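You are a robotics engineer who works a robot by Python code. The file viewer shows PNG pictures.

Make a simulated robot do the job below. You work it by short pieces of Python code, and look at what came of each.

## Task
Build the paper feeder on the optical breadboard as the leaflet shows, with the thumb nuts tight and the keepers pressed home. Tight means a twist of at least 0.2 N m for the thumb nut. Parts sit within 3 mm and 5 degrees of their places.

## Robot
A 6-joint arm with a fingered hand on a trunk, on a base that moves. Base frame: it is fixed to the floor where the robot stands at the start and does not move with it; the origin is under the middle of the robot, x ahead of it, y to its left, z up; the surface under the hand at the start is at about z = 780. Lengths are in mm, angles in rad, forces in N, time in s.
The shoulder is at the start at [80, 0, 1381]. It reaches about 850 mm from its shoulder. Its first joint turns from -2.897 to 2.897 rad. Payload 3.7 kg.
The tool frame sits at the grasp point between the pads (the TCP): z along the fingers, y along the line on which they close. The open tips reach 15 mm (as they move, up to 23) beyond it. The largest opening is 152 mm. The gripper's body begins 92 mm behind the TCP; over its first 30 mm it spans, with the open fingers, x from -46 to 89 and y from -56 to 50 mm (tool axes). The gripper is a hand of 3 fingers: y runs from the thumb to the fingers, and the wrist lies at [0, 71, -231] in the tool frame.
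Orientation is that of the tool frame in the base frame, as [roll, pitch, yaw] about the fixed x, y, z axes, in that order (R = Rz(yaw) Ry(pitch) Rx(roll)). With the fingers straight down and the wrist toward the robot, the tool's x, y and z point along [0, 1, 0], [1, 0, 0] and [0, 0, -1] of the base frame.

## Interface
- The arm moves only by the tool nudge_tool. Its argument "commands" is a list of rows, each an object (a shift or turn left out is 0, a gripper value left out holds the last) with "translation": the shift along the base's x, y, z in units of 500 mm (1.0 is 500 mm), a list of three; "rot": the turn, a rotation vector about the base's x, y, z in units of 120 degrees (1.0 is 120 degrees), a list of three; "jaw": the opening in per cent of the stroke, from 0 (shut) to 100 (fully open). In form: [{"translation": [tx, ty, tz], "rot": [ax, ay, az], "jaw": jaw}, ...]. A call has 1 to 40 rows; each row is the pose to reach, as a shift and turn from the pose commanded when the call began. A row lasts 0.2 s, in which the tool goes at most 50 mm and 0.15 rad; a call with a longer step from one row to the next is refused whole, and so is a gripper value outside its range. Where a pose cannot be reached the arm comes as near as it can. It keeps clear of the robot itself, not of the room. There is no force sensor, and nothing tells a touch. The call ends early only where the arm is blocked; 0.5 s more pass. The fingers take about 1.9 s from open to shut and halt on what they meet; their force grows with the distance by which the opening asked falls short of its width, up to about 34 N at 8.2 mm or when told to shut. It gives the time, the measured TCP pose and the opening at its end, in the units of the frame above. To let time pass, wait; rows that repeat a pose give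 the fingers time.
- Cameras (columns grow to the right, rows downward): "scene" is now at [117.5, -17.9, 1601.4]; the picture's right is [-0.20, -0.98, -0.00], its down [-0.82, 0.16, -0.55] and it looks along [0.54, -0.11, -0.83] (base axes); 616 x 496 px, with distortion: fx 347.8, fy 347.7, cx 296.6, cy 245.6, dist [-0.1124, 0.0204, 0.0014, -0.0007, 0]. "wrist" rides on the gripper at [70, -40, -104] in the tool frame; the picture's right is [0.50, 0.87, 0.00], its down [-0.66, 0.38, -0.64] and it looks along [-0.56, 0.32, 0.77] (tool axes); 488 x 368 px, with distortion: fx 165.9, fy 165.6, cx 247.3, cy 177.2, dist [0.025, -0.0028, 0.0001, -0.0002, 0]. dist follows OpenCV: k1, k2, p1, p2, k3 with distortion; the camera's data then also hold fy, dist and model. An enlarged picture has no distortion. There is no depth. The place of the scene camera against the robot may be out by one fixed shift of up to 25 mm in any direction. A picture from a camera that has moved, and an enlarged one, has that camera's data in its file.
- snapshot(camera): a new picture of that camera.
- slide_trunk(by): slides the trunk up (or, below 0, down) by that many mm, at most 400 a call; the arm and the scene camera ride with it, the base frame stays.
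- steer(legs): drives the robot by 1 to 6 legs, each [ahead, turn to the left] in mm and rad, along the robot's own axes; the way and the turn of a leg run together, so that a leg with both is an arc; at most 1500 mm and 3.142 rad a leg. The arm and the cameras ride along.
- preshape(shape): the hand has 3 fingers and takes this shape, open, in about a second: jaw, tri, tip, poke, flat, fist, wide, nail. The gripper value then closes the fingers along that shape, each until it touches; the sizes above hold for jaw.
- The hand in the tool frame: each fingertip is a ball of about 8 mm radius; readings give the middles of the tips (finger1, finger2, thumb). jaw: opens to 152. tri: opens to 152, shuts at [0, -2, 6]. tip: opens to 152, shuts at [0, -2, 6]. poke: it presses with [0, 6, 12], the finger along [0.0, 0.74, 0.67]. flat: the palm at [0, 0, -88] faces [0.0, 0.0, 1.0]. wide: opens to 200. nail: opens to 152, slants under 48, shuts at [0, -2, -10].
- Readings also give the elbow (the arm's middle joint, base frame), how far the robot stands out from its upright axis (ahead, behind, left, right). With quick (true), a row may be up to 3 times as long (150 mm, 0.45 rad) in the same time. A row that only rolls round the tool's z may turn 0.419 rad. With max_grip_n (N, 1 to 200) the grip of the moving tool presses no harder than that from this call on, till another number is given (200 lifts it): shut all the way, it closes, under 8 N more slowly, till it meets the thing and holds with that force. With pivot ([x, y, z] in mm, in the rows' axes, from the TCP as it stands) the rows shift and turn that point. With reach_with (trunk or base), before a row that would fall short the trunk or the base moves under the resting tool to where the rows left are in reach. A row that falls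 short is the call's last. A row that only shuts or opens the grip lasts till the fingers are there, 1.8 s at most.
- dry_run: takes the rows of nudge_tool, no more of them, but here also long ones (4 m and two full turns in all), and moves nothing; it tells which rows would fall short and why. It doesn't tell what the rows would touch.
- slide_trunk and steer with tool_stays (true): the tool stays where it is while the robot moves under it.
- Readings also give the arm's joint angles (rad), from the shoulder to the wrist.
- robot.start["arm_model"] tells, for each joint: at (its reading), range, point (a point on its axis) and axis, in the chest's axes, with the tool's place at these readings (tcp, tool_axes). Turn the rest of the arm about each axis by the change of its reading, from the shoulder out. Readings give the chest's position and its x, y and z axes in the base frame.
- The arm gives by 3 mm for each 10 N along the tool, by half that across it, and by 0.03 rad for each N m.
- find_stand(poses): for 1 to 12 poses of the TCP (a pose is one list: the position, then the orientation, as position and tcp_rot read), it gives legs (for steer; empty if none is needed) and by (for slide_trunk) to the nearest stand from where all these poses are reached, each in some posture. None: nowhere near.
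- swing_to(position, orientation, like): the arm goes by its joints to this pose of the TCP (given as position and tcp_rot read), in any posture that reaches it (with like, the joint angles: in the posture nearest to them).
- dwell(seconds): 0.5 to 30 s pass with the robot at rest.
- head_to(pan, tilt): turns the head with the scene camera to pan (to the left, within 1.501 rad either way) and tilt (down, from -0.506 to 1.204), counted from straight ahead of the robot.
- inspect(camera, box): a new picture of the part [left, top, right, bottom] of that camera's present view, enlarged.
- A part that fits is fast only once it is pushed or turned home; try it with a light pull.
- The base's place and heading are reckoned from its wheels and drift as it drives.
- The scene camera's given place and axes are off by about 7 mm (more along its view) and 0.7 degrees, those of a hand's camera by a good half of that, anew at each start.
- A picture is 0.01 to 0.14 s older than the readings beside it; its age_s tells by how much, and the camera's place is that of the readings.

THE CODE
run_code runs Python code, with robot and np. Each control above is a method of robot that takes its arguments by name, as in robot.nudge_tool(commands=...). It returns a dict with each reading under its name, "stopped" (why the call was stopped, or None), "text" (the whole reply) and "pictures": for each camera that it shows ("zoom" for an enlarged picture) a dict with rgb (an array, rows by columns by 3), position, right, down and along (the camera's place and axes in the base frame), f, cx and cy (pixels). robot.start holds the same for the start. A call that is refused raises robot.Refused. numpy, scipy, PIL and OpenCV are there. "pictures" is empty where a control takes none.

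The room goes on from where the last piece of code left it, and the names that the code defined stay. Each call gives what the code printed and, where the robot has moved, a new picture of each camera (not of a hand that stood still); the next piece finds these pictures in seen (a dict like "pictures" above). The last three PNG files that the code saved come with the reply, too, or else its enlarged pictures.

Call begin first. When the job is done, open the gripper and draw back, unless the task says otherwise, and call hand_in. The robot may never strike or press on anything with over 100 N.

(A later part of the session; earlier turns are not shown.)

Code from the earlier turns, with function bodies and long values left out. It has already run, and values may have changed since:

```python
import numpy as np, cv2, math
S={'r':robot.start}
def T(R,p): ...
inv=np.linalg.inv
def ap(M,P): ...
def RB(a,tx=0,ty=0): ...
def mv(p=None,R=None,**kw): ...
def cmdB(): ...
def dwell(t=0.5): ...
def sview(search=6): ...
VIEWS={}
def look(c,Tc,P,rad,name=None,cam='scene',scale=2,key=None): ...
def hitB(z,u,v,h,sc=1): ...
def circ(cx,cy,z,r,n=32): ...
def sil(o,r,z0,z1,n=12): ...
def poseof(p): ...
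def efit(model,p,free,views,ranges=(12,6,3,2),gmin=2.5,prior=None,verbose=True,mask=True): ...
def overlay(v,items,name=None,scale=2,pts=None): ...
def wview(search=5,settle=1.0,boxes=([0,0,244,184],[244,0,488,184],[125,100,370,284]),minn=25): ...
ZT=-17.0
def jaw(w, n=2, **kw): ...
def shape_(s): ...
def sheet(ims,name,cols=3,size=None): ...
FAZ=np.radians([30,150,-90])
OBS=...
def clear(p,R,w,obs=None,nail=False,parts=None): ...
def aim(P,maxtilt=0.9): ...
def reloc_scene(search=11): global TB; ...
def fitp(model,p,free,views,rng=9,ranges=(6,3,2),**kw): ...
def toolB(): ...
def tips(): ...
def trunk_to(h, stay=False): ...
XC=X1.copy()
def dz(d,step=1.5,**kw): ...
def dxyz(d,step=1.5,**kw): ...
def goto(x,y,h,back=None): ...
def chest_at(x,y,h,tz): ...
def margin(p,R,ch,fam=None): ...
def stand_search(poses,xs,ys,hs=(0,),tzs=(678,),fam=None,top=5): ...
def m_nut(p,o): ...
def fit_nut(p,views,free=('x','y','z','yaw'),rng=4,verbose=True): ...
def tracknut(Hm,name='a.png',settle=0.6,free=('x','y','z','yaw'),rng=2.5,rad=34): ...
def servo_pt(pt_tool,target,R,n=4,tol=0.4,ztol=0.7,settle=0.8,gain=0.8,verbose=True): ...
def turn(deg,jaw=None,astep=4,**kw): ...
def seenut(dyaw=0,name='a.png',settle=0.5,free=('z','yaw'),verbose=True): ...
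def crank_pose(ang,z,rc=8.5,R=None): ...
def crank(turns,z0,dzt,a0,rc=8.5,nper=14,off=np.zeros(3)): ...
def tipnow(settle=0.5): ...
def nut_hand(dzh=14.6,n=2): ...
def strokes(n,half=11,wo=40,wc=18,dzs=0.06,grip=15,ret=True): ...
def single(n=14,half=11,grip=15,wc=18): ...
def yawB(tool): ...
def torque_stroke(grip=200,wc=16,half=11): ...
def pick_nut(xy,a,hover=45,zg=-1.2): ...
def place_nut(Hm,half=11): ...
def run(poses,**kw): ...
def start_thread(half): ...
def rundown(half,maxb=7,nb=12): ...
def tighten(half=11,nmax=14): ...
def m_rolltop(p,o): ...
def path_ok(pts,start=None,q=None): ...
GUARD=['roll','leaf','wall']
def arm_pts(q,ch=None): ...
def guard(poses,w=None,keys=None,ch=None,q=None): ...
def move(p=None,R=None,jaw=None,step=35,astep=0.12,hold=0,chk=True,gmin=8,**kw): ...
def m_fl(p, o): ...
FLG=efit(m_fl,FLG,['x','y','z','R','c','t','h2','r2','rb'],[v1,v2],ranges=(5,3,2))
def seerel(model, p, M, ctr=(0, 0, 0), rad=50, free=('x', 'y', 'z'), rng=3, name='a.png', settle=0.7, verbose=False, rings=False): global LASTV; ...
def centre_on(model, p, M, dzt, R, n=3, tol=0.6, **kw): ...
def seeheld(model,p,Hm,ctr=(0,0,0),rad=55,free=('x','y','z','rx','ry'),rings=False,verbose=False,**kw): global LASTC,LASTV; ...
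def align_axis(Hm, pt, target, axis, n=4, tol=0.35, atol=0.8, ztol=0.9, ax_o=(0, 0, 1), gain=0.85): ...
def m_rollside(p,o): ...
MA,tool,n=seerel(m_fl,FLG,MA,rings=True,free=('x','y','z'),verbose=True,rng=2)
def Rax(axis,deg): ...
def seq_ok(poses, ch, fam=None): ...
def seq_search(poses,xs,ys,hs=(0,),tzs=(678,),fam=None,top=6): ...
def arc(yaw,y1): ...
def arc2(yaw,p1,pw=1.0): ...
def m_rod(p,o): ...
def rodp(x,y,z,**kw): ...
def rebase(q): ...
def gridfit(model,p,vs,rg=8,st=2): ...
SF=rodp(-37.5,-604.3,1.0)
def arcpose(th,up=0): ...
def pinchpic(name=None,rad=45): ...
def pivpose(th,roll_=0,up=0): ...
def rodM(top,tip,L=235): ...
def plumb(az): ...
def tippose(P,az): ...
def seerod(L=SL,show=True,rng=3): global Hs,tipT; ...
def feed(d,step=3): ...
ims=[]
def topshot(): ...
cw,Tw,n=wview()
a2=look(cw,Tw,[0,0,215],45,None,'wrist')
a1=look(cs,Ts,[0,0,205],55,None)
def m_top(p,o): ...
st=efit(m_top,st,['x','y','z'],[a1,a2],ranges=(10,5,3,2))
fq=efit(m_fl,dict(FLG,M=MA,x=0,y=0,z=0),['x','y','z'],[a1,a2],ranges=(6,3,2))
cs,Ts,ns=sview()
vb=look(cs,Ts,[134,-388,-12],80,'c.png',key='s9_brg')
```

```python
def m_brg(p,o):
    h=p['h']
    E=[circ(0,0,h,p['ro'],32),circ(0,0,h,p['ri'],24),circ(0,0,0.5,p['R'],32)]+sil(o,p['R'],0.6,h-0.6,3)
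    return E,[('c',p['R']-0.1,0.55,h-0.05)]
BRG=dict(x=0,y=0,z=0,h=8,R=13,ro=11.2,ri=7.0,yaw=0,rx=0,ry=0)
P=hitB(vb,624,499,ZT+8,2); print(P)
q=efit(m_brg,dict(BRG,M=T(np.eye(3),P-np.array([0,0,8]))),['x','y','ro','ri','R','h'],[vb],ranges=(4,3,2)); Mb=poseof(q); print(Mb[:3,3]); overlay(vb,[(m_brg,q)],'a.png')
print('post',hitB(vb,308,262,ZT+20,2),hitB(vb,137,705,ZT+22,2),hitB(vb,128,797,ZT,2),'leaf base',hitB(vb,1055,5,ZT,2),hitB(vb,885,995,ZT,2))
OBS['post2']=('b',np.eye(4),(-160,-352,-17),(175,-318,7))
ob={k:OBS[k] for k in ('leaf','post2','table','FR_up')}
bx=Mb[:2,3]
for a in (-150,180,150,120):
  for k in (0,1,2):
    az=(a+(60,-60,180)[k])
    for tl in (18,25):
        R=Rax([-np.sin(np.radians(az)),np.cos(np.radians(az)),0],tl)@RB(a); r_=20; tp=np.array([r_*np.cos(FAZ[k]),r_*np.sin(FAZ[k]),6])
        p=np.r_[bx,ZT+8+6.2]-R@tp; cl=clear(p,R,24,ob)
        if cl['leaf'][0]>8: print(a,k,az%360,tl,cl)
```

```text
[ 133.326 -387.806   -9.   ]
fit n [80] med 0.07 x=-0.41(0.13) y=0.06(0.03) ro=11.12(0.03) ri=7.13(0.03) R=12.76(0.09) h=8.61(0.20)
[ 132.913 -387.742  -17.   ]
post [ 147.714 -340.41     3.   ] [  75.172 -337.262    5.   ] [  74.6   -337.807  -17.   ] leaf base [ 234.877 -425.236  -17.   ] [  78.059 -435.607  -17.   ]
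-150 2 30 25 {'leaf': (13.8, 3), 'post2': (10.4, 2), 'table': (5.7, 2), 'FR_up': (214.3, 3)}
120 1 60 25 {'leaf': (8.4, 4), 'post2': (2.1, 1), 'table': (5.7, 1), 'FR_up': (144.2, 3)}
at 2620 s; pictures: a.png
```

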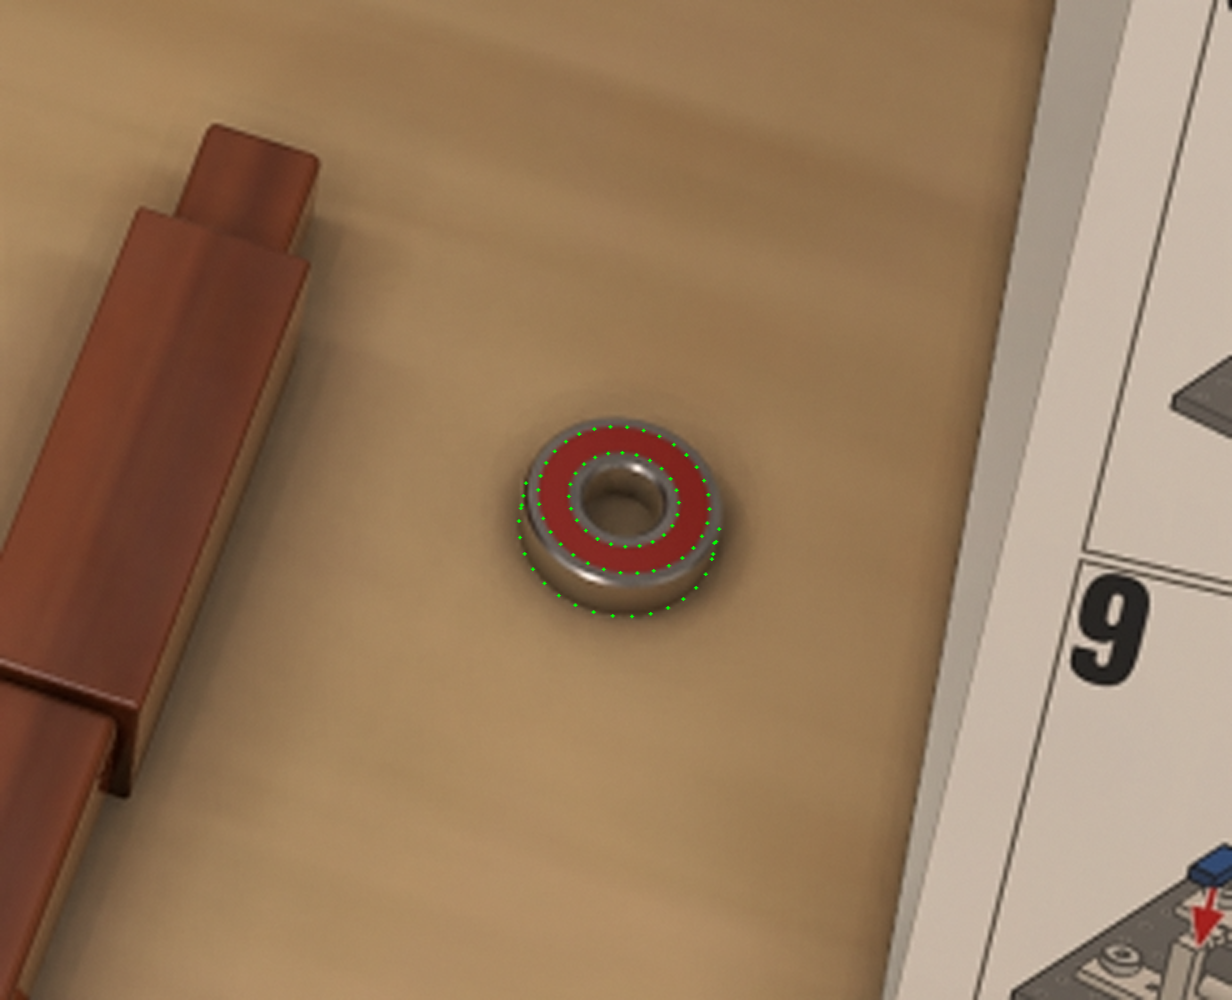

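```python
OBS['post2']=('b',np.eye(4),(-160,-342,-17),(175,-312,7))
ob={k:OBS[k] for k in ('leaf','post2')}
res=[]
for a in range(0,360,15):
  for k in (0,1,2):
    azk=(a+(60,-60,180)[k])
    for daz in (-30,-15,0,15,30):
      az=azk+daz
      for tl in (20,30,40):
        R=Rax([-np.sin(np.radians(az)),np.cos(np.radians(az)),0],tl)@RB(a); r_=18; tp=np.array([r_*np.cos(FAZ[k]),r_*np.sin(FAZ[k]),6])
        if np.sin(np.radians(az))<0: continue
        tz=[(R@np.array([r_*np.cos(f),r_*np.sin(f),6]))[2] for f in FAZ]; gap=sorted(tz)[1]-tz[k]
        p=np.r_[bx,ZT+8+6.2]-R@tp; c1=clear(p,R,20,ob); c2=clear(p+np.array([-60,-4,0]),R,20,ob)
        m=min(c1['leaf'][0],c2['leaf'][0],c1['post2'][0]*2)
        if gap>5: res.append((m,a,k,az%360,tl,round(gap,1),c1['leaf'][0],c1['post2'][0]))
res.sort(reverse=True)
seen_=set()
for r_ in res[:60]:
    if (r_[1],r_[2]) not in seen_: print(r_); seen_.add((r_[1],r_[2]))
```

```text
(20.7, 315, 0, 45, 40, np.float64(10.0), 26.0, 12.4)
(20.7, 195, 2, 45, 40, np.float64(10.0), 26.0, 12.4)
(20.7, 75, 1, 45, 40, np.float64(10.0), 26.0, 12.4)
(18.6, 300, 0, 30, 40, np.float64(10.0), 23.0, 9.3)
(18.6, 180, 2, 30, 40, np.float64(10.0), 23.0, 9.3)
(18.6, 60, 1, 30, 40, np.float64(10.0), 23.0, 9.3)
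(17.3, 345, 2, 135, 40, np.float64(10.0), 25.4, 11.1)
(17.3, 240, 1, 150, 40, np.float64(10.0), 27.8, 9.3)
(17.3, 225, 1, 135, 40, np.float64(10.0), 25.4, 11.1)
(17.3, 120, 0, 150, 40, np.float64(10.0), 27.8, 9.3)
(17.3, 105, 0, 135, 40, np.float64(10.0), 25.4, 11.1)
(17.3, 0, 2, 150, 40, np.float64(10.0), 27.8, 9.3)
(14.6, 270, 2, 90, 20, np.float64(9.2), 14.6, 7.8)
(14.6, 30, 0, 90, 20, np.float64(9.2), 14.6, 7.8)
(13.8, 45, 1, 15, 30, np.float64(7.8), 15.9, 6.9)
(13.4, 255, 1, 165, 40, np.float64(10.0), 27.9, 6.7)
(13.4, 135, 0, 165, 40, np.float64(10.0), 27.9, 6.7)
(13.4, 15, 2, 165, 40, np.float64(10.0), 27.9, 6.7)
(12.4, 330, 0, 60, 30, np.float64(7.8), 21.5, 9.3)
(12.4, 210, 2, 60, 30, np.float64(7.8), 21.5, 9.3)
(12.4, 90, 1, 60, 30, np.float64(7.8), 21.5, 9.3)
(10.6, 270, 1, 180, 40, np.float64(10.0), 20.8, 5.3)
(10.6, 150, 0, 180, 40, np.float64(10.0), 17.5, 5.3)
(10.6, 30, 2, 180, 40, np.float64(10.0), 20.8, 5.3)
(9.8, 315, 2, 105, 30, np.float64(7.8), 15.6, 4.9)
(9.8, 195, 1, 105, 30, np.float64(7.8), 15.6, 4.9)
(9.8, 75, 0, 105, 30, np.float64(7.8), 15.6, 4.9)
(9.4, 15, 0, 45, 20, np.float64(5.3), 14.3, 10.8)
at 2620 s; pictures: none, as the robot has not moved
```

```python
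az=137; RD=Rax([-np.sin(np.radians(az)),np.cos(np.radians(az)),0],38)@RB(225); tpD=np.array([18*np.cos(FAZ[1]),18*np.sin(FAZ[1]),6]); print(np.degrees(FAZ))
def dragpose(x,y,z): return np.array([x,y,z])-RD@tpD,RD
seqp=[dragpose(60,-370,120),dragpose(133,-388,40),dragpose(133,-388,-3),dragpose(-20,-400,-3),dragpose(-20,-400,60),([-20,-400,60],RB(-120)),([-20,-400,-5],RB(-120))]
seq_search(seqp,(-330,-380,-430,-480),(-500,-400,-300,-200),tzs=(560,620,678),fam=-1,top=8)
print('place')
for a in (-60,-80,-100,-120): print(a); seq_search([([0,0,275],RB(a)),([0,0,205],RB(a))],(-330,-380,-430),(-400,-300,-200),tzs=(678,),fam=-1,top=3)
```

```text
[ 30. 150. -90.]
(np.float64(0.205), -480, -200, 0, 620, array([ 0.37,  0.13,  0.  ,  1.68,  0.51, -1.01,  1.64]), array([ 0.65,  0.5 ,  0.  ,  0.77,  0.7 , -1.42,  1.28]))
(np.float64(0.185), -480, -300, 0, 620, array([ 0.07,  0.07,  0.  ,  1.76,  0.25, -0.92,  1.98]), array([ 0.44,  0.28,  0.  ,  1.13,  0.71, -1.39,  1.53]))
(np.float64(0.182), -480, -300, 0, 560, array([ 0.07,  0.11,  0.  ,  1.94,  0.22, -1.14,  2.04]), array([ 0.44,  0.25,  0.  ,  1.41,  0.7 , -1.58,  1.69]))
(np.float64(0.181), -430, -200, 0, 620, array([ 0.43, -0.  ,  0.  ,  1.84,  0.55, -1.06,  1.6 ]), array([ 0.73,  0.33,  0.  ,  1.06,  0.68, -1.56,  1.3 ]))
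(np.float64(0.177), -480, -400, 0, 560, array([-0.23,  0.13,  0.  ,  1.92, -0.06, -1.11,  2.34]), array([ 0.18,  0.15,  0.  ,  1.54,  0.66, -1.45,  1.92]))
(np.float64(0.173), -480, -200, 0, 560, array([ 0.37,  0.17,  0.  ,  1.86,  0.46, -1.2 ,  1.76]), array([ 0.65,  0.42,  0.  ,  1.14,  0.69, -1.64,  1.47]))
(np.float64(0.16), -480, -400, 0, 620, array([-0.23,  0.09,  0.  ,  1.73, -0.07, -0.88,  2.36]), array([ 0.18,  0.18,  0.  ,  1.28,  0.69, -1.26,  1.77]))
(np.float64(0.154), -480, -500, 0, 560, array([-0.51,  0.23,  0.  ,  1.78, -0.3 , -1.11,  2.61]), array([-0.11,  0.14,  0.  ,  1.56,  0.57, -1.29,  2.16]))
place
-60
(np.float64(0.38), -430, -400, 0, 678, array([-0.72,  0.74,  0.  ,  1.18,  0.69, -1.72,  1.94]), array([-0.72,  0.71,  0.  ,  0.97,  0.68, -1.53,  1.79]))
(np.float64(0.333), -380, -400, 0, 678, array([-0.79,  0.62,  0.  ,  1.41,  0.68, -1.76,  2.07]), array([-0.79,  0.57,  0.  ,  1.23,  0.67, -1.58,  1.92]))
(np.float64(0.314), -330, -400, 0, 678, array([-0.87,  0.52,  0.  ,  1.59,  0.67, -1.78,  2.18]), array([-0.87,  0.46,  0.  ,  1.42,  0.65, -1.6 ,  2.03]))
-80
(np.float64(0.529), -430, -400, 0, 678, array([-0.74,  0.66,  0.  ,  1.33,  0.57, -1.57,  2.26]), array([-0.74,  0.62,  0.  ,  1.14,  0.59, -1.38,  2.13]))
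(np.float64(0.486), -380, -400, 0, 678, array([-0.81,  0.56,  0.  ,  1.53,  0.54, -1.62,  2.37]), array([-0.81,  0.5 ,  0.  ,  1.36,  0.55, -1.42,  2.25]))
(np.float64(0.464), -330, -400, 0, 678, array([-0.9 ,  0.47,  0.  ,  1.69,  0.5 , -1.64,  2.47]), array([-0.9 ,  0.4 ,  0.  ,  1.53,  0.51, -1.44,  2.36]))
-100
(np.float64(0.463), -430, -300, 0, 678, array([-0.6 ,  0.43,  0.  ,  1.75,  0.48, -1.65,  2.52]), array([-0.6 ,  0.36,  0.  ,  1.59,  0.48, -1.44,  2.41]))
(np.float64(0.453), -430, -400, 0, 678, array([-0.77,  0.61,  0.  ,  1.44,  0.39, -1.45,  2.59]), array([-0.77,  0.56,  0.  ,  1.26,  0.41, -1.24,  2.5 ]))
(np.float64(0.434), -380, -300, 0, 678, array([-0.67,  0.33,  0.  ,  1.93,  0.44, -1.68,  2.6 ]), array([-0.67,  0.25,  0.  ,  1.77,  0.44, -1.46,  2.5 ]))
-120
(np.float64(0.371), -430, -200, 0, 678, array([-0.41,  0.27,  0.  ,  2.03,  0.39, -1.69,  2.68]), array([-0.41,  0.18,  0.  ,  1.86,  0.39, -1.45,  2.58]))
(np.float64(0.304), -380, -200, 0, 678, array([-0.48,  0.16,  0.  ,  2.19,  0.36, -1.72,  2.75]), array([-0.48,  0.05,  0.  ,  2.02,  0.35, -1.47,  2.65]))
(np.float64(0.228), -330, -200, 0, 678, array([-0.57,  0.05,  0.  ,  2.34,  0.3 , -1.74,  2.82]), array([-0.57, -0.07,  0.  ,  2.16,  0.3 , -1.46,  2.73]))
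at 2620 s; pictures: none, as the robot has not moved
```

```python
mv([-140,-520,290],RB(-140),step=30)
goto(-465,-330,0)
print(cmdB()[0])
reloc_scene()
trunk_to(610)
GUARD[:]=['roll','leaf','wall','post2']
mv(*dragpose(0,-360,150),jaw=100*20/152,step=30)
mv(*dragpose(110,-380,50),step=20)
cw,Tw,n=wview(); print(n,tips()); v=look(cw,Tw,[133,-388,-9],45,None,'wrist')
q=fitp(m_brg,dict(BRG,M=Mb,ro=11.1,ri=7.1),['x','y'],[v],rng=8); overlay(v,[(m_brg,q)],'a.png'); print(poseof(q)[:3,3])
```

```text
legs [[0.0, 0.87], [161.04, 0.0], [0.0, -0.9]] gap 186
[ -43.175 -407.045  289.329]
reloc scene 101 0.007 [-2.357 -0.177 -0.956 -0.    -0.    -0.   ]
base [-466.037 -331.242    0.469]
0 w 21.4 r [18.  18.7 19. ] z [5.8 6.  5.7]
fit n [16] med 0.26 x=0.96(0.11) y=-3.25(0.10)
[ 133.878 -390.993  -17.   ]
at 2637 s; pictures: scene, wrist, loc.png, a.png
```

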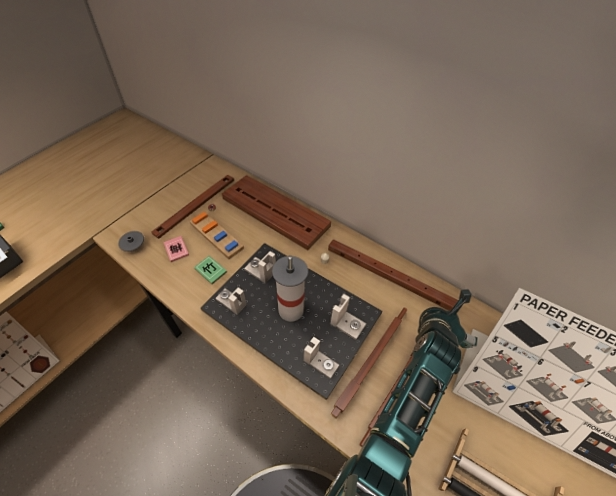

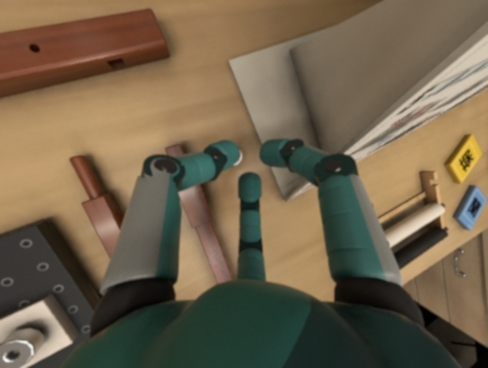

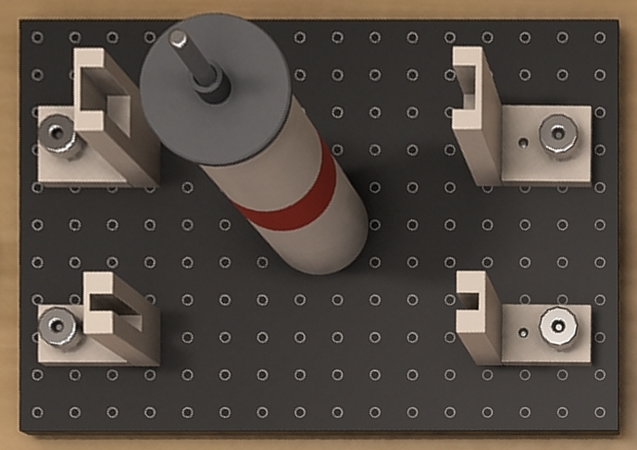

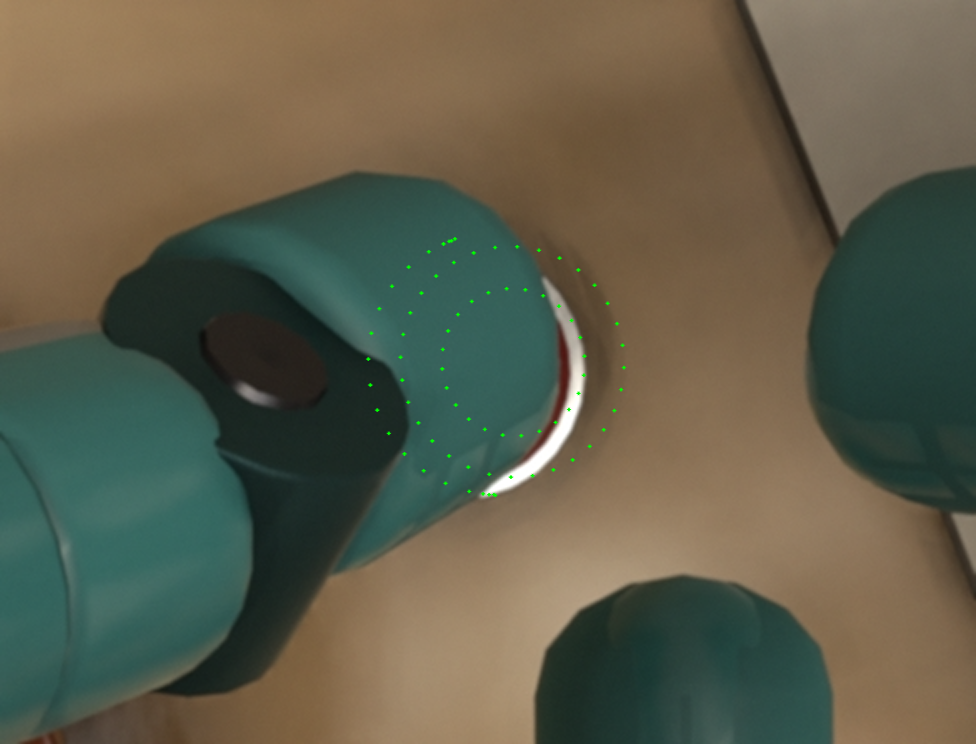

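```python
BRG.update(ro=11.1,ri=7.1)
mv(*dragpose(98,-382,18),step=10)
Mb2,tool,n=seerel(m_brg,BRG,Mb,ctr=(0,0,6),rad=40,free=('x','y','z'),rng=6,verbose=True,name='b.png'); print(Mb2[:3,3],tool[:3,3]-cmdB()[0])
f2=np.array(S['r']['fingertips'][1]); e=Mb2[:3,3]+np.array([0,0,8+14])-ap(tool,f2); print(e)
dxyz(e,step=6)
cw,Tw,n=wview(settle=0.6); tool=Tw@inv(XC); print(ap(tool,np.array(S['r']['fingertips'])))
v=look(cw,Tw,Mb2[:3,3],45,None,'wrist'); overlay(v,[(m_brg,dict(BRG,M=Mb2))],'a.png')
```

```text
fit n [32] med 0.33 x=0.49(0.05) y=0.82(0.20) z=-4.06(0.62)
[ 133.408 -386.919  -21.056] [-0.433 -0.314 -0.984]
[ 36.447  -4.633 -15.677]
[[ 150.695 -405.457   22.939]
 [ 133.397 -387.79     3.421]
 [ 162.074 -376.442   14.278]]
at 2642 s; pictures: scene, wrist, b.png, a.png
```

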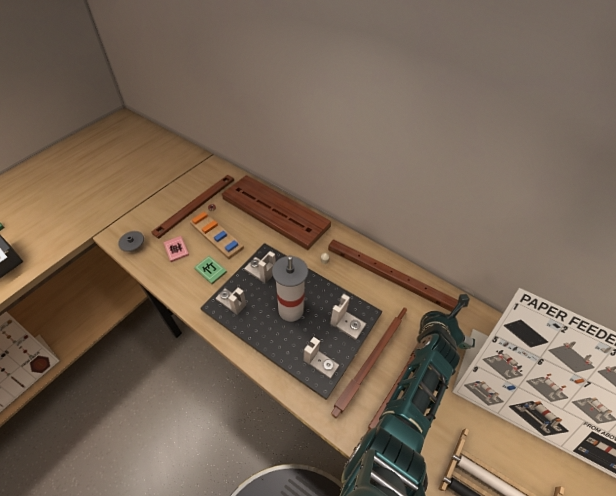

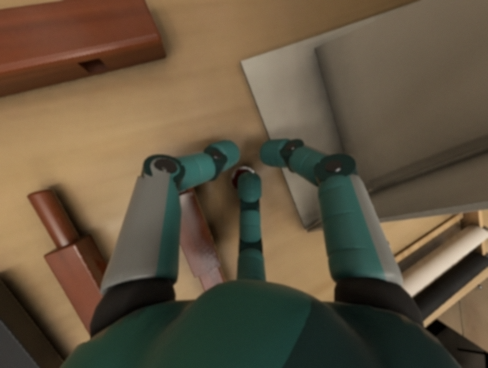

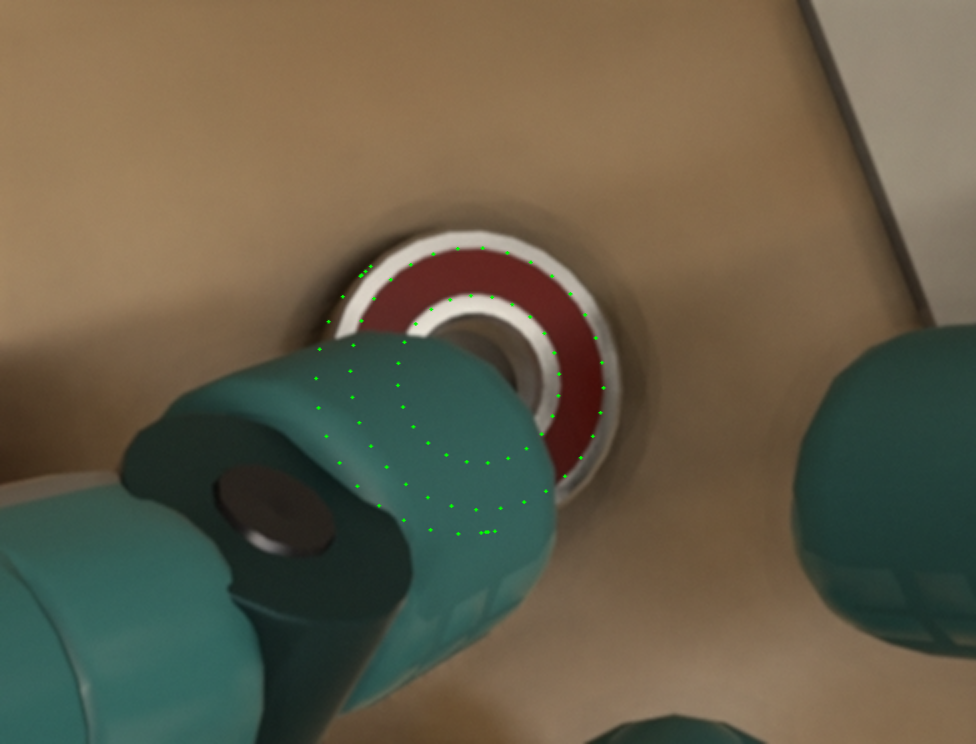

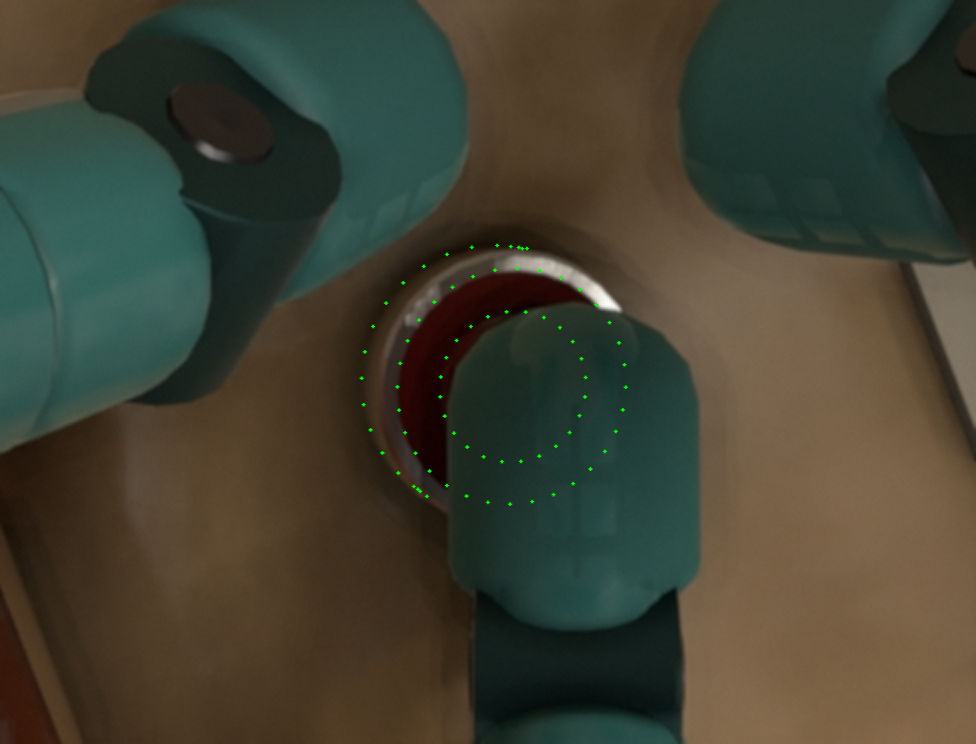

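```python
GUARD[:]=['roll','leaf','wall']
for i in range(7):
    dz(-1.5); dwell(0.5); tool=toolB(); ft=np.array(S['r']['fingertips']); print('cmd',round(cmdB()[0][2],1),'tool',np.round(tool[:3,3],1),'tip',np.round(ap(tool,ft[1]),1),ft[1])
    if np.hypot(*ft[1][:2])<16.8 or tool[2,3]-cmdB()[0][2]>2.2: break
dxyz([-12,0,0],step=3)
Mx=Mb2.copy(); Mx[0,3]-=12
Mb3,tool,n=seerel(m_brg,BRG,Mx,ctr=(0,0,6),rad=40,free=('x','y'),rng=6,verbose=True); print(Mb3[:3,3],ap(tool,np.array(S['r']['fingertips'][1])))
```

```text
cmd 15.3 tool [ 147.3 -386.5   15.6] tip [ 134.4 -386.6    0.7] [-16.2   9.4   6. ]
cmd 13.8 tool [ 147.4 -388.3   12.7] tip [ 134.6 -388.4   -2.2] [-16.2   9.4   6. ]
cmd 12.3 tool [ 147.5 -387.5   13.2] tip [ 134.7 -387.6   -1.7] [-16.2   9.4   6. ]
cmd 10.8 tool [ 148.5 -387.9   11.6] tip [ 135.6 -388.    -3.3] [-16.2   9.4   6. ]
cmd 9.3 tool [ 148.  -388.5   10.4] tip [ 134.8 -388.6   -2.9] [-15.4   9.6   4.6]
cmd 7.8 tool [ 148.3 -388.2    9.3] tip [ 137.2 -388.6   -3.5] [-13.8   8.4   5.3]
fit n [49] med 0.3 x=3.62(0.03) y=0.26(0.03)
[ 125.031 -386.658  -21.056] [ 123.517 -388.      -5.072]
at 2651 s; pictures: scene, wrist, a.png
```

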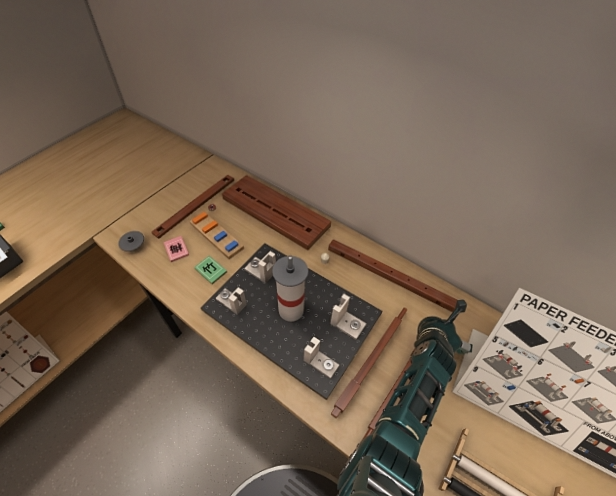

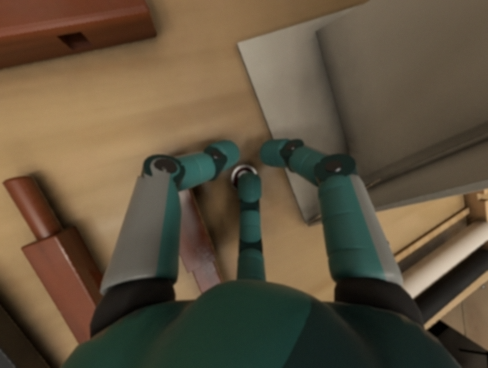

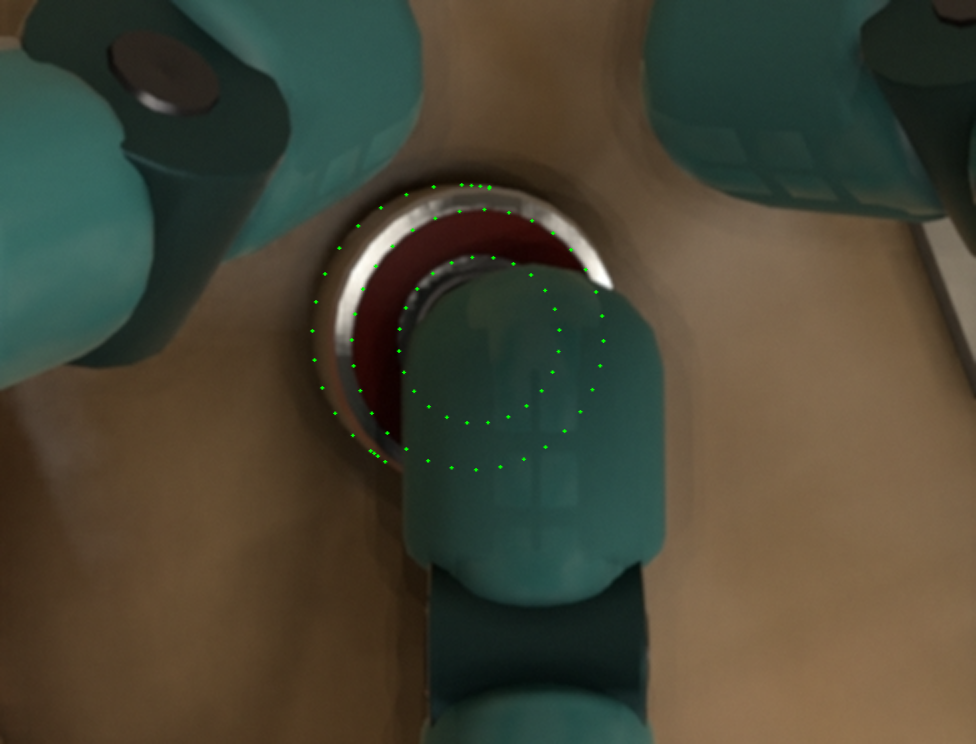

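```python
for d in ([-25,-1,0],[-30,-2,0],[-30,-4,0],[-30,-6,0],[-30,-6,0]):
    dxyz(d,step=5); Mx=Mb3.copy(); Mx[:3,3]+=d
    Mb3,tool,n=seerel(m_brg,BRG,Mx,ctr=(0,0,6),rad=40,free=('x','y'),rng=6); tp=ap(tool,np.array(S['r']['fingertips'][1])); print(np.round(Mb3[:3,3],1),np.round(tp,1),tips())
    if np.linalg.norm(tp[:2]-Mb3[:2,3])>6: print('lagging'); break
```

```text
[ 100.  -386.4  -21.1] [  98.4 -387.8   -5.1] w 21.4 r [18.  18.3 19. ] z [5.8 6.2 5.7]
[  70.7 -389.8  -21.1] [  69.  -392.1   -3.2] w 20.5 r [18.  17.1 19. ] z [5.8 6.1 5.7]
[  39.1 -393.2  -21.1] [  37.3 -394.4   -5.3] w 21.9 r [18.  18.7 19. ] z [5.8 6.  5.7]
[   9.1 -399.7  -21.1] [   7.3 -400.5   -4.2] w 21.3 r [18.  18.7 19. ] z [5.8 6.  5.7]
[ -21.8 -404.   -21.1] [ -23.9 -404.6   -4. ] w 20.8 r [18.  18.7 19. ] z [5.8 6.  5.7]
at 2663 s; pictures: scene, wrist, a.png
```

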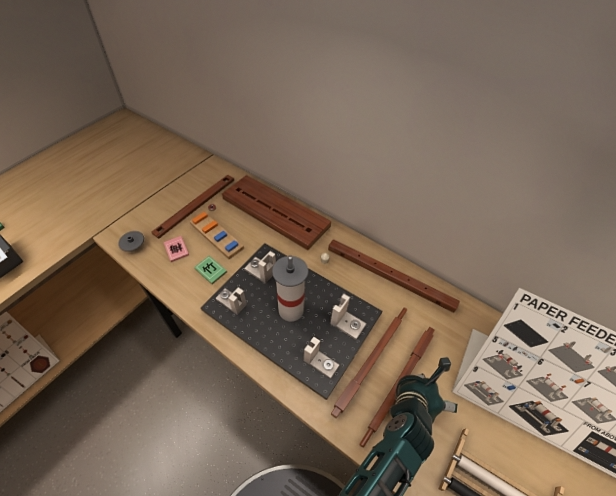

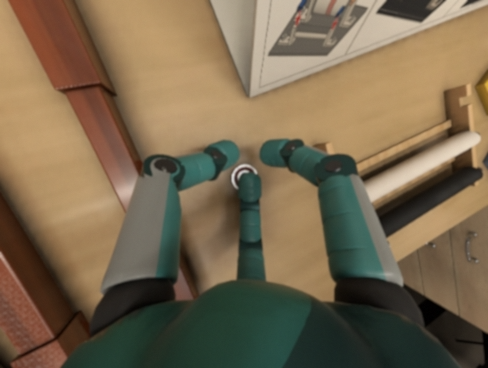

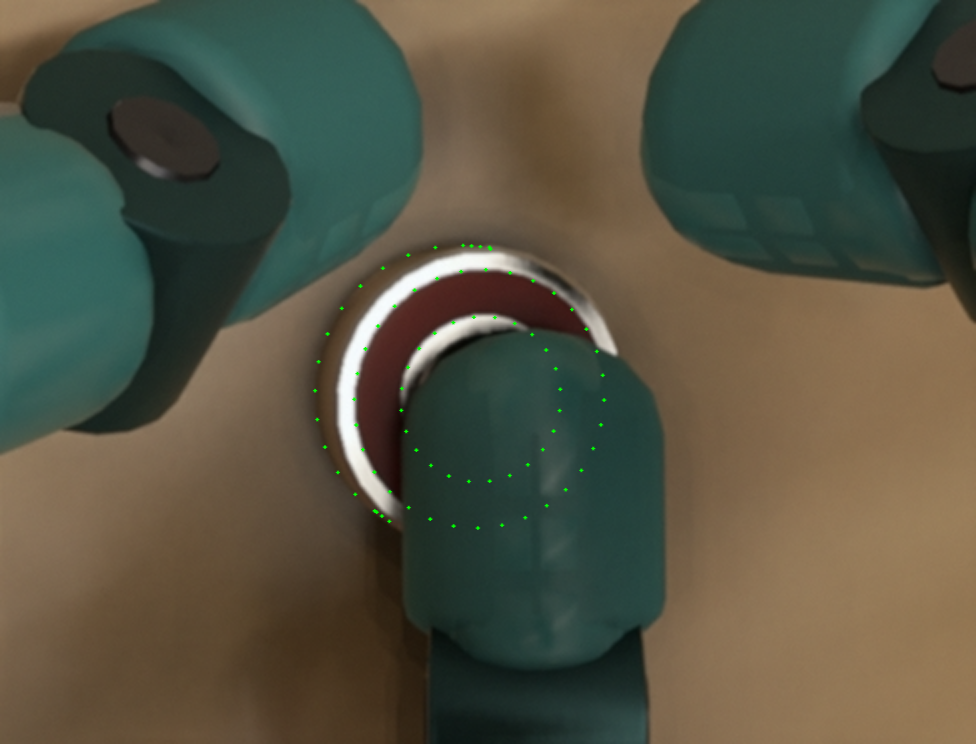

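```python
dz(45,step=10)
mv([-22,-404,70],RB(-125),step=20)
shape_('nail'); jaw(38,n=3); print(tips(),S['r']['fingertips'])
mv([-22,-404,15],RB(-125),step=15)
Mb=T(np.eye(3),[-22,-404,-19])
Mb,tool,n=seerel(m_brg,BRG,Mb,ctr=(0,0,6),rad=45,free=('x','y','z'),rng=5,verbose=True); print(Mb[:3,3],tool[:3,3])
overlay(VIEWS['h_nail22'],[],'b.png')
```

```text
w 38.6 r [26.  27.9 27.3] z [ -9.9 -10.3 -10.5] [[22.2, 13.5, -9.9], [-24.1, 14.1, -10.3], [0.5, -27.3, -10.5]]
fit n [76] med 0.25 x=-1.83(0.15) y=-1.26(0.03) z=-1.58(0.24)
[ -23.831 -405.259  -20.583] [ -21.552 -405.798   14.829]
at 2672 s; pictures: scene, wrist, a.png, b.png
```

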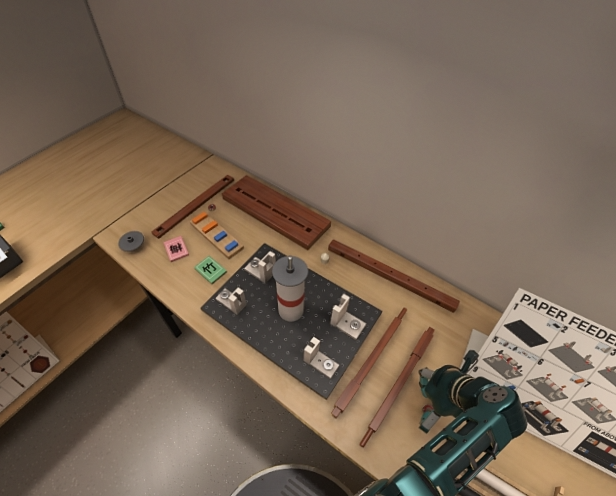

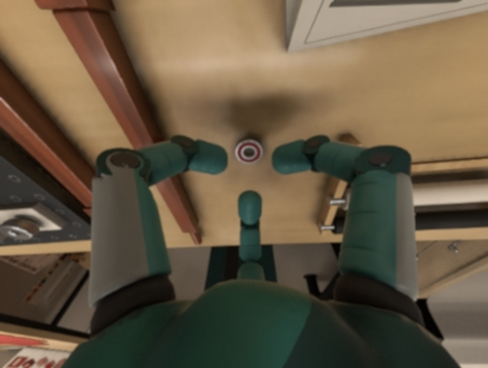

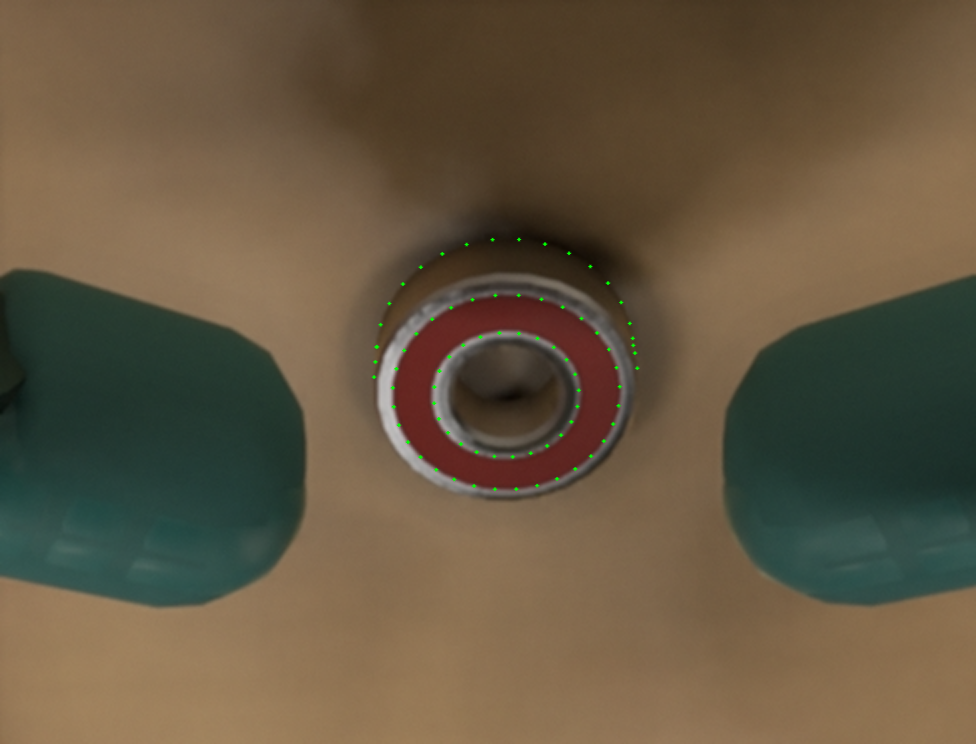

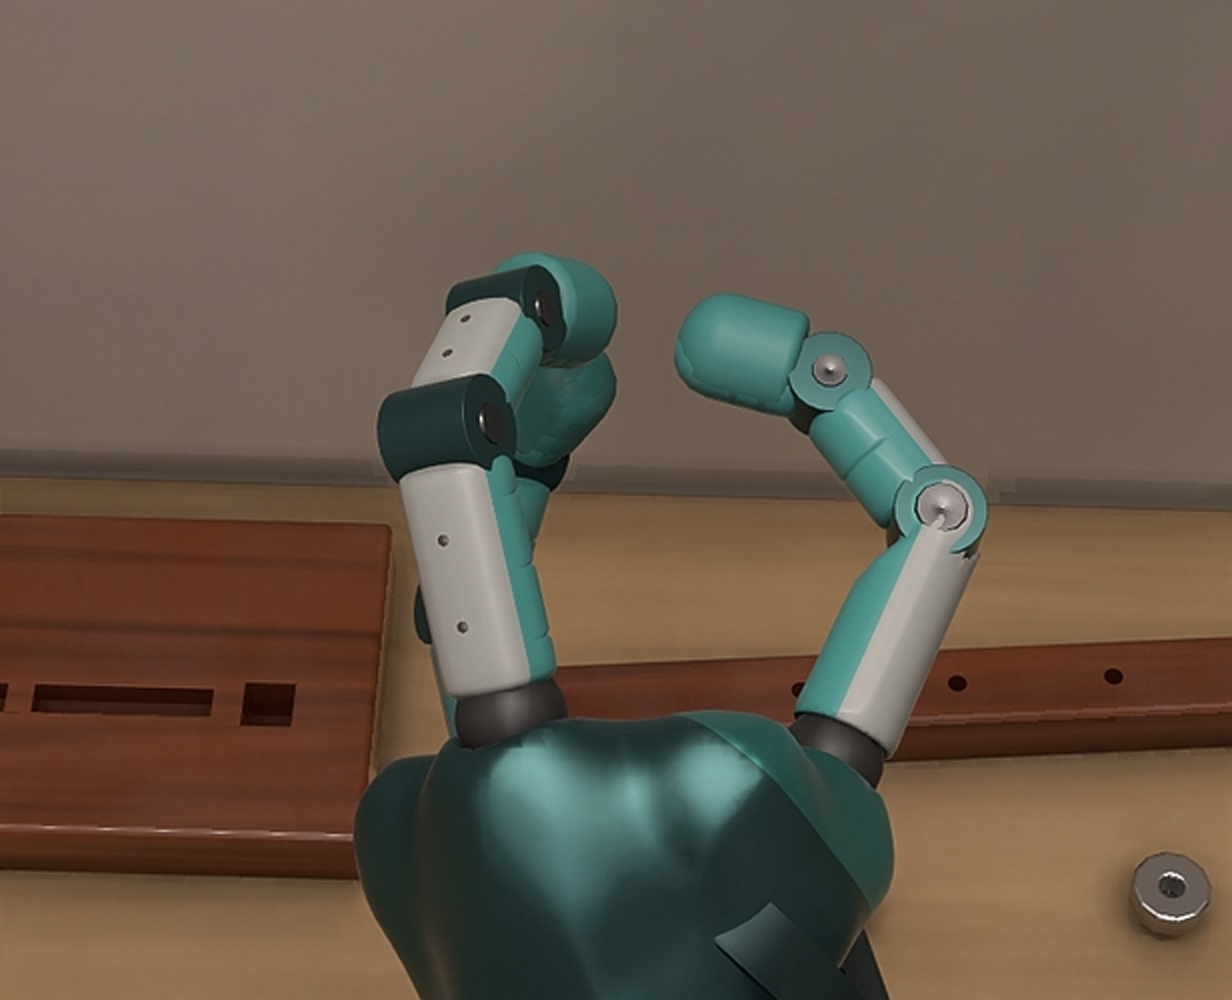

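```python
ob={k:OBS[k] for k in ('leaf','post2')}; ob['rail']=('b',np.eye(4),(-165,-498,-17),(-15,-488,0)); ob['wh']=('b',np.eye(4),(-150,-720,-17),(-76,-486,12))
for a in (-125,-140,-150): print(a,clear([-24,-405,-19],RB(a),37,ob,nail=True))
mv([-23.5,-405.3,8],RB(-145),step=10)
Mb,tool=centre_on(m_brg,BRG,Mb,10,RB(-145),ctr=(0,0,6),rad=40,free=('x','y','z'),rng=3)
print(Mb[:3,3],tool[:3,3],cmdB()[0])
for i in range(9):
    dz(-1.5); dwell(0.5); tool=toolB(); ft=np.array(S['r']['fingertips']); print('cmd',round(cmdB()[0][2],1),'tool',np.round(tool[:3,3],1),tips())
    if tool[2,3]-cmdB()[0][2]>2.0 or ft[:,2].mean()<-11.5: break
Mb,tool,n=seerel(m_brg,BRG,Mb,ctr=(0,0,6),rad=40,free=('x','y','z'),rng=3,verbose=True); print(Mb[:3,3],tool[:3,3])
```

```text
-125 {'leaf': (33.3, 4), 'post2': (7.2, 2), 'rail': (27.0, 0), 'wh': (71.6, 0)}
-140 {'leaf': (31.0, 4), 'post2': (16.5, 2), 'rail': (19.7, 0), 'wh': (56.2, 0)}
-150 {'leaf': (36.2, 4), 'post2': (24.5, 1), 'rail': (18.9, 0), 'wh': (45.7, 0)}
 off [ -1.     1.49 -18.14]
 off [0.17 0.43 0.32]
[ -23.879 -405.541  -20.248] [ -24.054 -405.975  -10.571] [ -24.504 -403.808  -10.14 ]
cmd -11.6 tool [ -24.2 -404.3  -11.8] w 38.6 r [26.  27.9 27.3] z [ -9.9 -10.3 -10.5]
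cmd -13.1 tool [ -23.6 -405.1  -13.4] w 38.6 r [26.  27.9 27.3] z [ -9.9 -10.3 -10.5]
cmd -14.6 tool [ -24.7 -405.7  -14.5] w 38.6 r [26.  27.9 27.3] z [ -9.9 -10.3 -10.5]
cmd -16.1 tool [ -24.  -403.5  -15.6] w 38.6 r [26.  27.9 27.3] z [ -9.9 -10.3 -10.5]
cmd -17.6 tool [ -24.7 -404.5  -16.3] w 38.6 r [26.  27.9 27.3] z [ -9.9 -10.3 -10.5]
cmd -19.1 tool [ -25.8 -404.8  -18.9] w 38.6 r [26.  27.9 27.3] z [ -9.9 -10.3 -10.5]
cmd -20.6 tool [ -23.2 -405.1  -20.7] w 38.6 r [26.  27.9 27.3] z [ -9.9 -10.3 -10.5]
cmd -22.1 tool [ -24.9 -404.5  -21.4] w 38.6 r [26.  27.9 27.3] z [ -9.9 -10.3 -10.5]
cmd -23.6 tool [ -26.  -405.2  -21.9] w 38.6 r [26.  27.9 27.3] z [ -9.9 -10.3 -10.5]
fit n [75] med 0.17 x=-2.15(0.12) y=0.92(0.06) z=0.49(0.16)
[ -26.03  -404.62   -19.759] [ -26.097 -405.172  -21.671]
at 2685 s; pictures: scene, wrist, a.png
```

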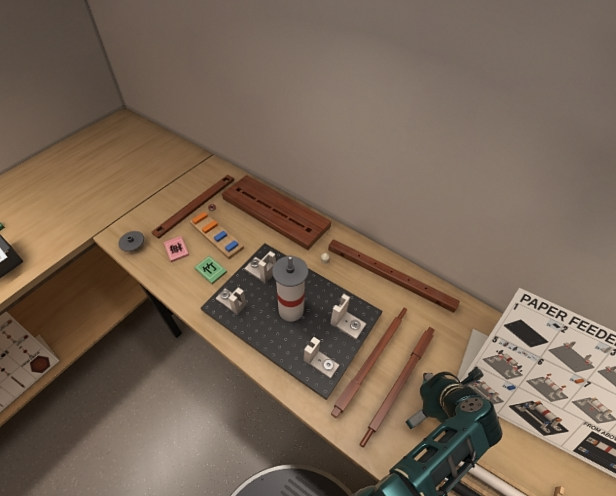

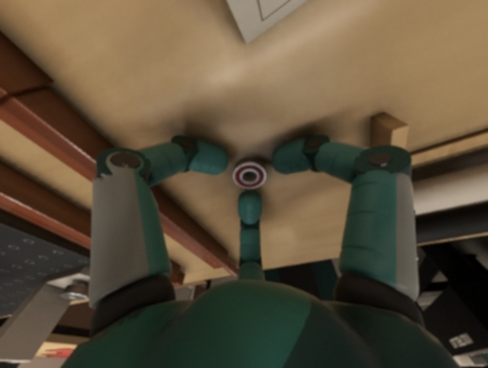

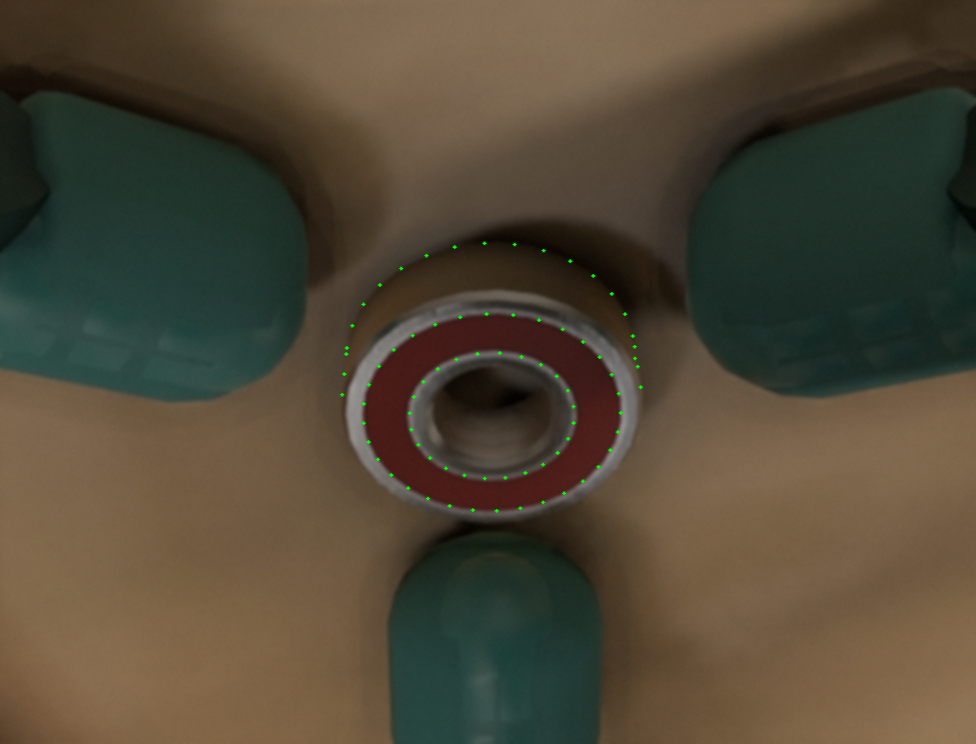

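```python
dz(0.8)
jaw(0,n=2,max_grip_n=5); dwell(0.5); print(tips())
M1,tool,n=seerel(m_brg,BRG,Mb,ctr=(0,0,6),rad=35,free=('x','y','z','rx','ry'),rng=3,verbose=True,name='b.png'); Hb=inv(tool)@M1; print(Hb)
dz(16,step=4)
Hb,tool,n=seeheld(m_brg,BRG,Hb,ctr=(0,0,6),rad=35,verbose=True); print(Hb,tips())
```

```text
w 23.9 r [18.5 19.9 19.7] z [-11.1 -11.  -11.2]
fit n [56] med 0.23 x=2.55(0.21) y=-0.42(0.10) z=0.79(0.24) rx=-0.97(0.37) ry=0.79(0.31)
[[ 0.575 -0.818 -0.004 -0.244]
 [-0.818 -0.575 -0.022 -0.474]
 [ 0.015  0.016 -1.    -2.902]
 [ 0.     0.     0.     1.   ]]
fit n [56] med 0.18 x=-0.04(0.20) y=-0.09(0.10) z=-0.09(0.23) rx=-0.66(0.33) ry=0.69(0.31)
held shift x -0.04 y -0.09 z -0.09 rx -0.66 ry 0.69 n 0
[[ 0.575 -0.818 -0.006 -0.19 ]
 [-0.817 -0.575 -0.038 -0.388]
 [ 0.027  0.027 -0.999 -2.812]
 [ 0.     0.     0.     1.   ]] w 23.7 r [18.5 19.9 20.3] z [-11.1 -11.   -9.5]
at 2689 s; pictures: scene, wrist, b.png, a.png
```

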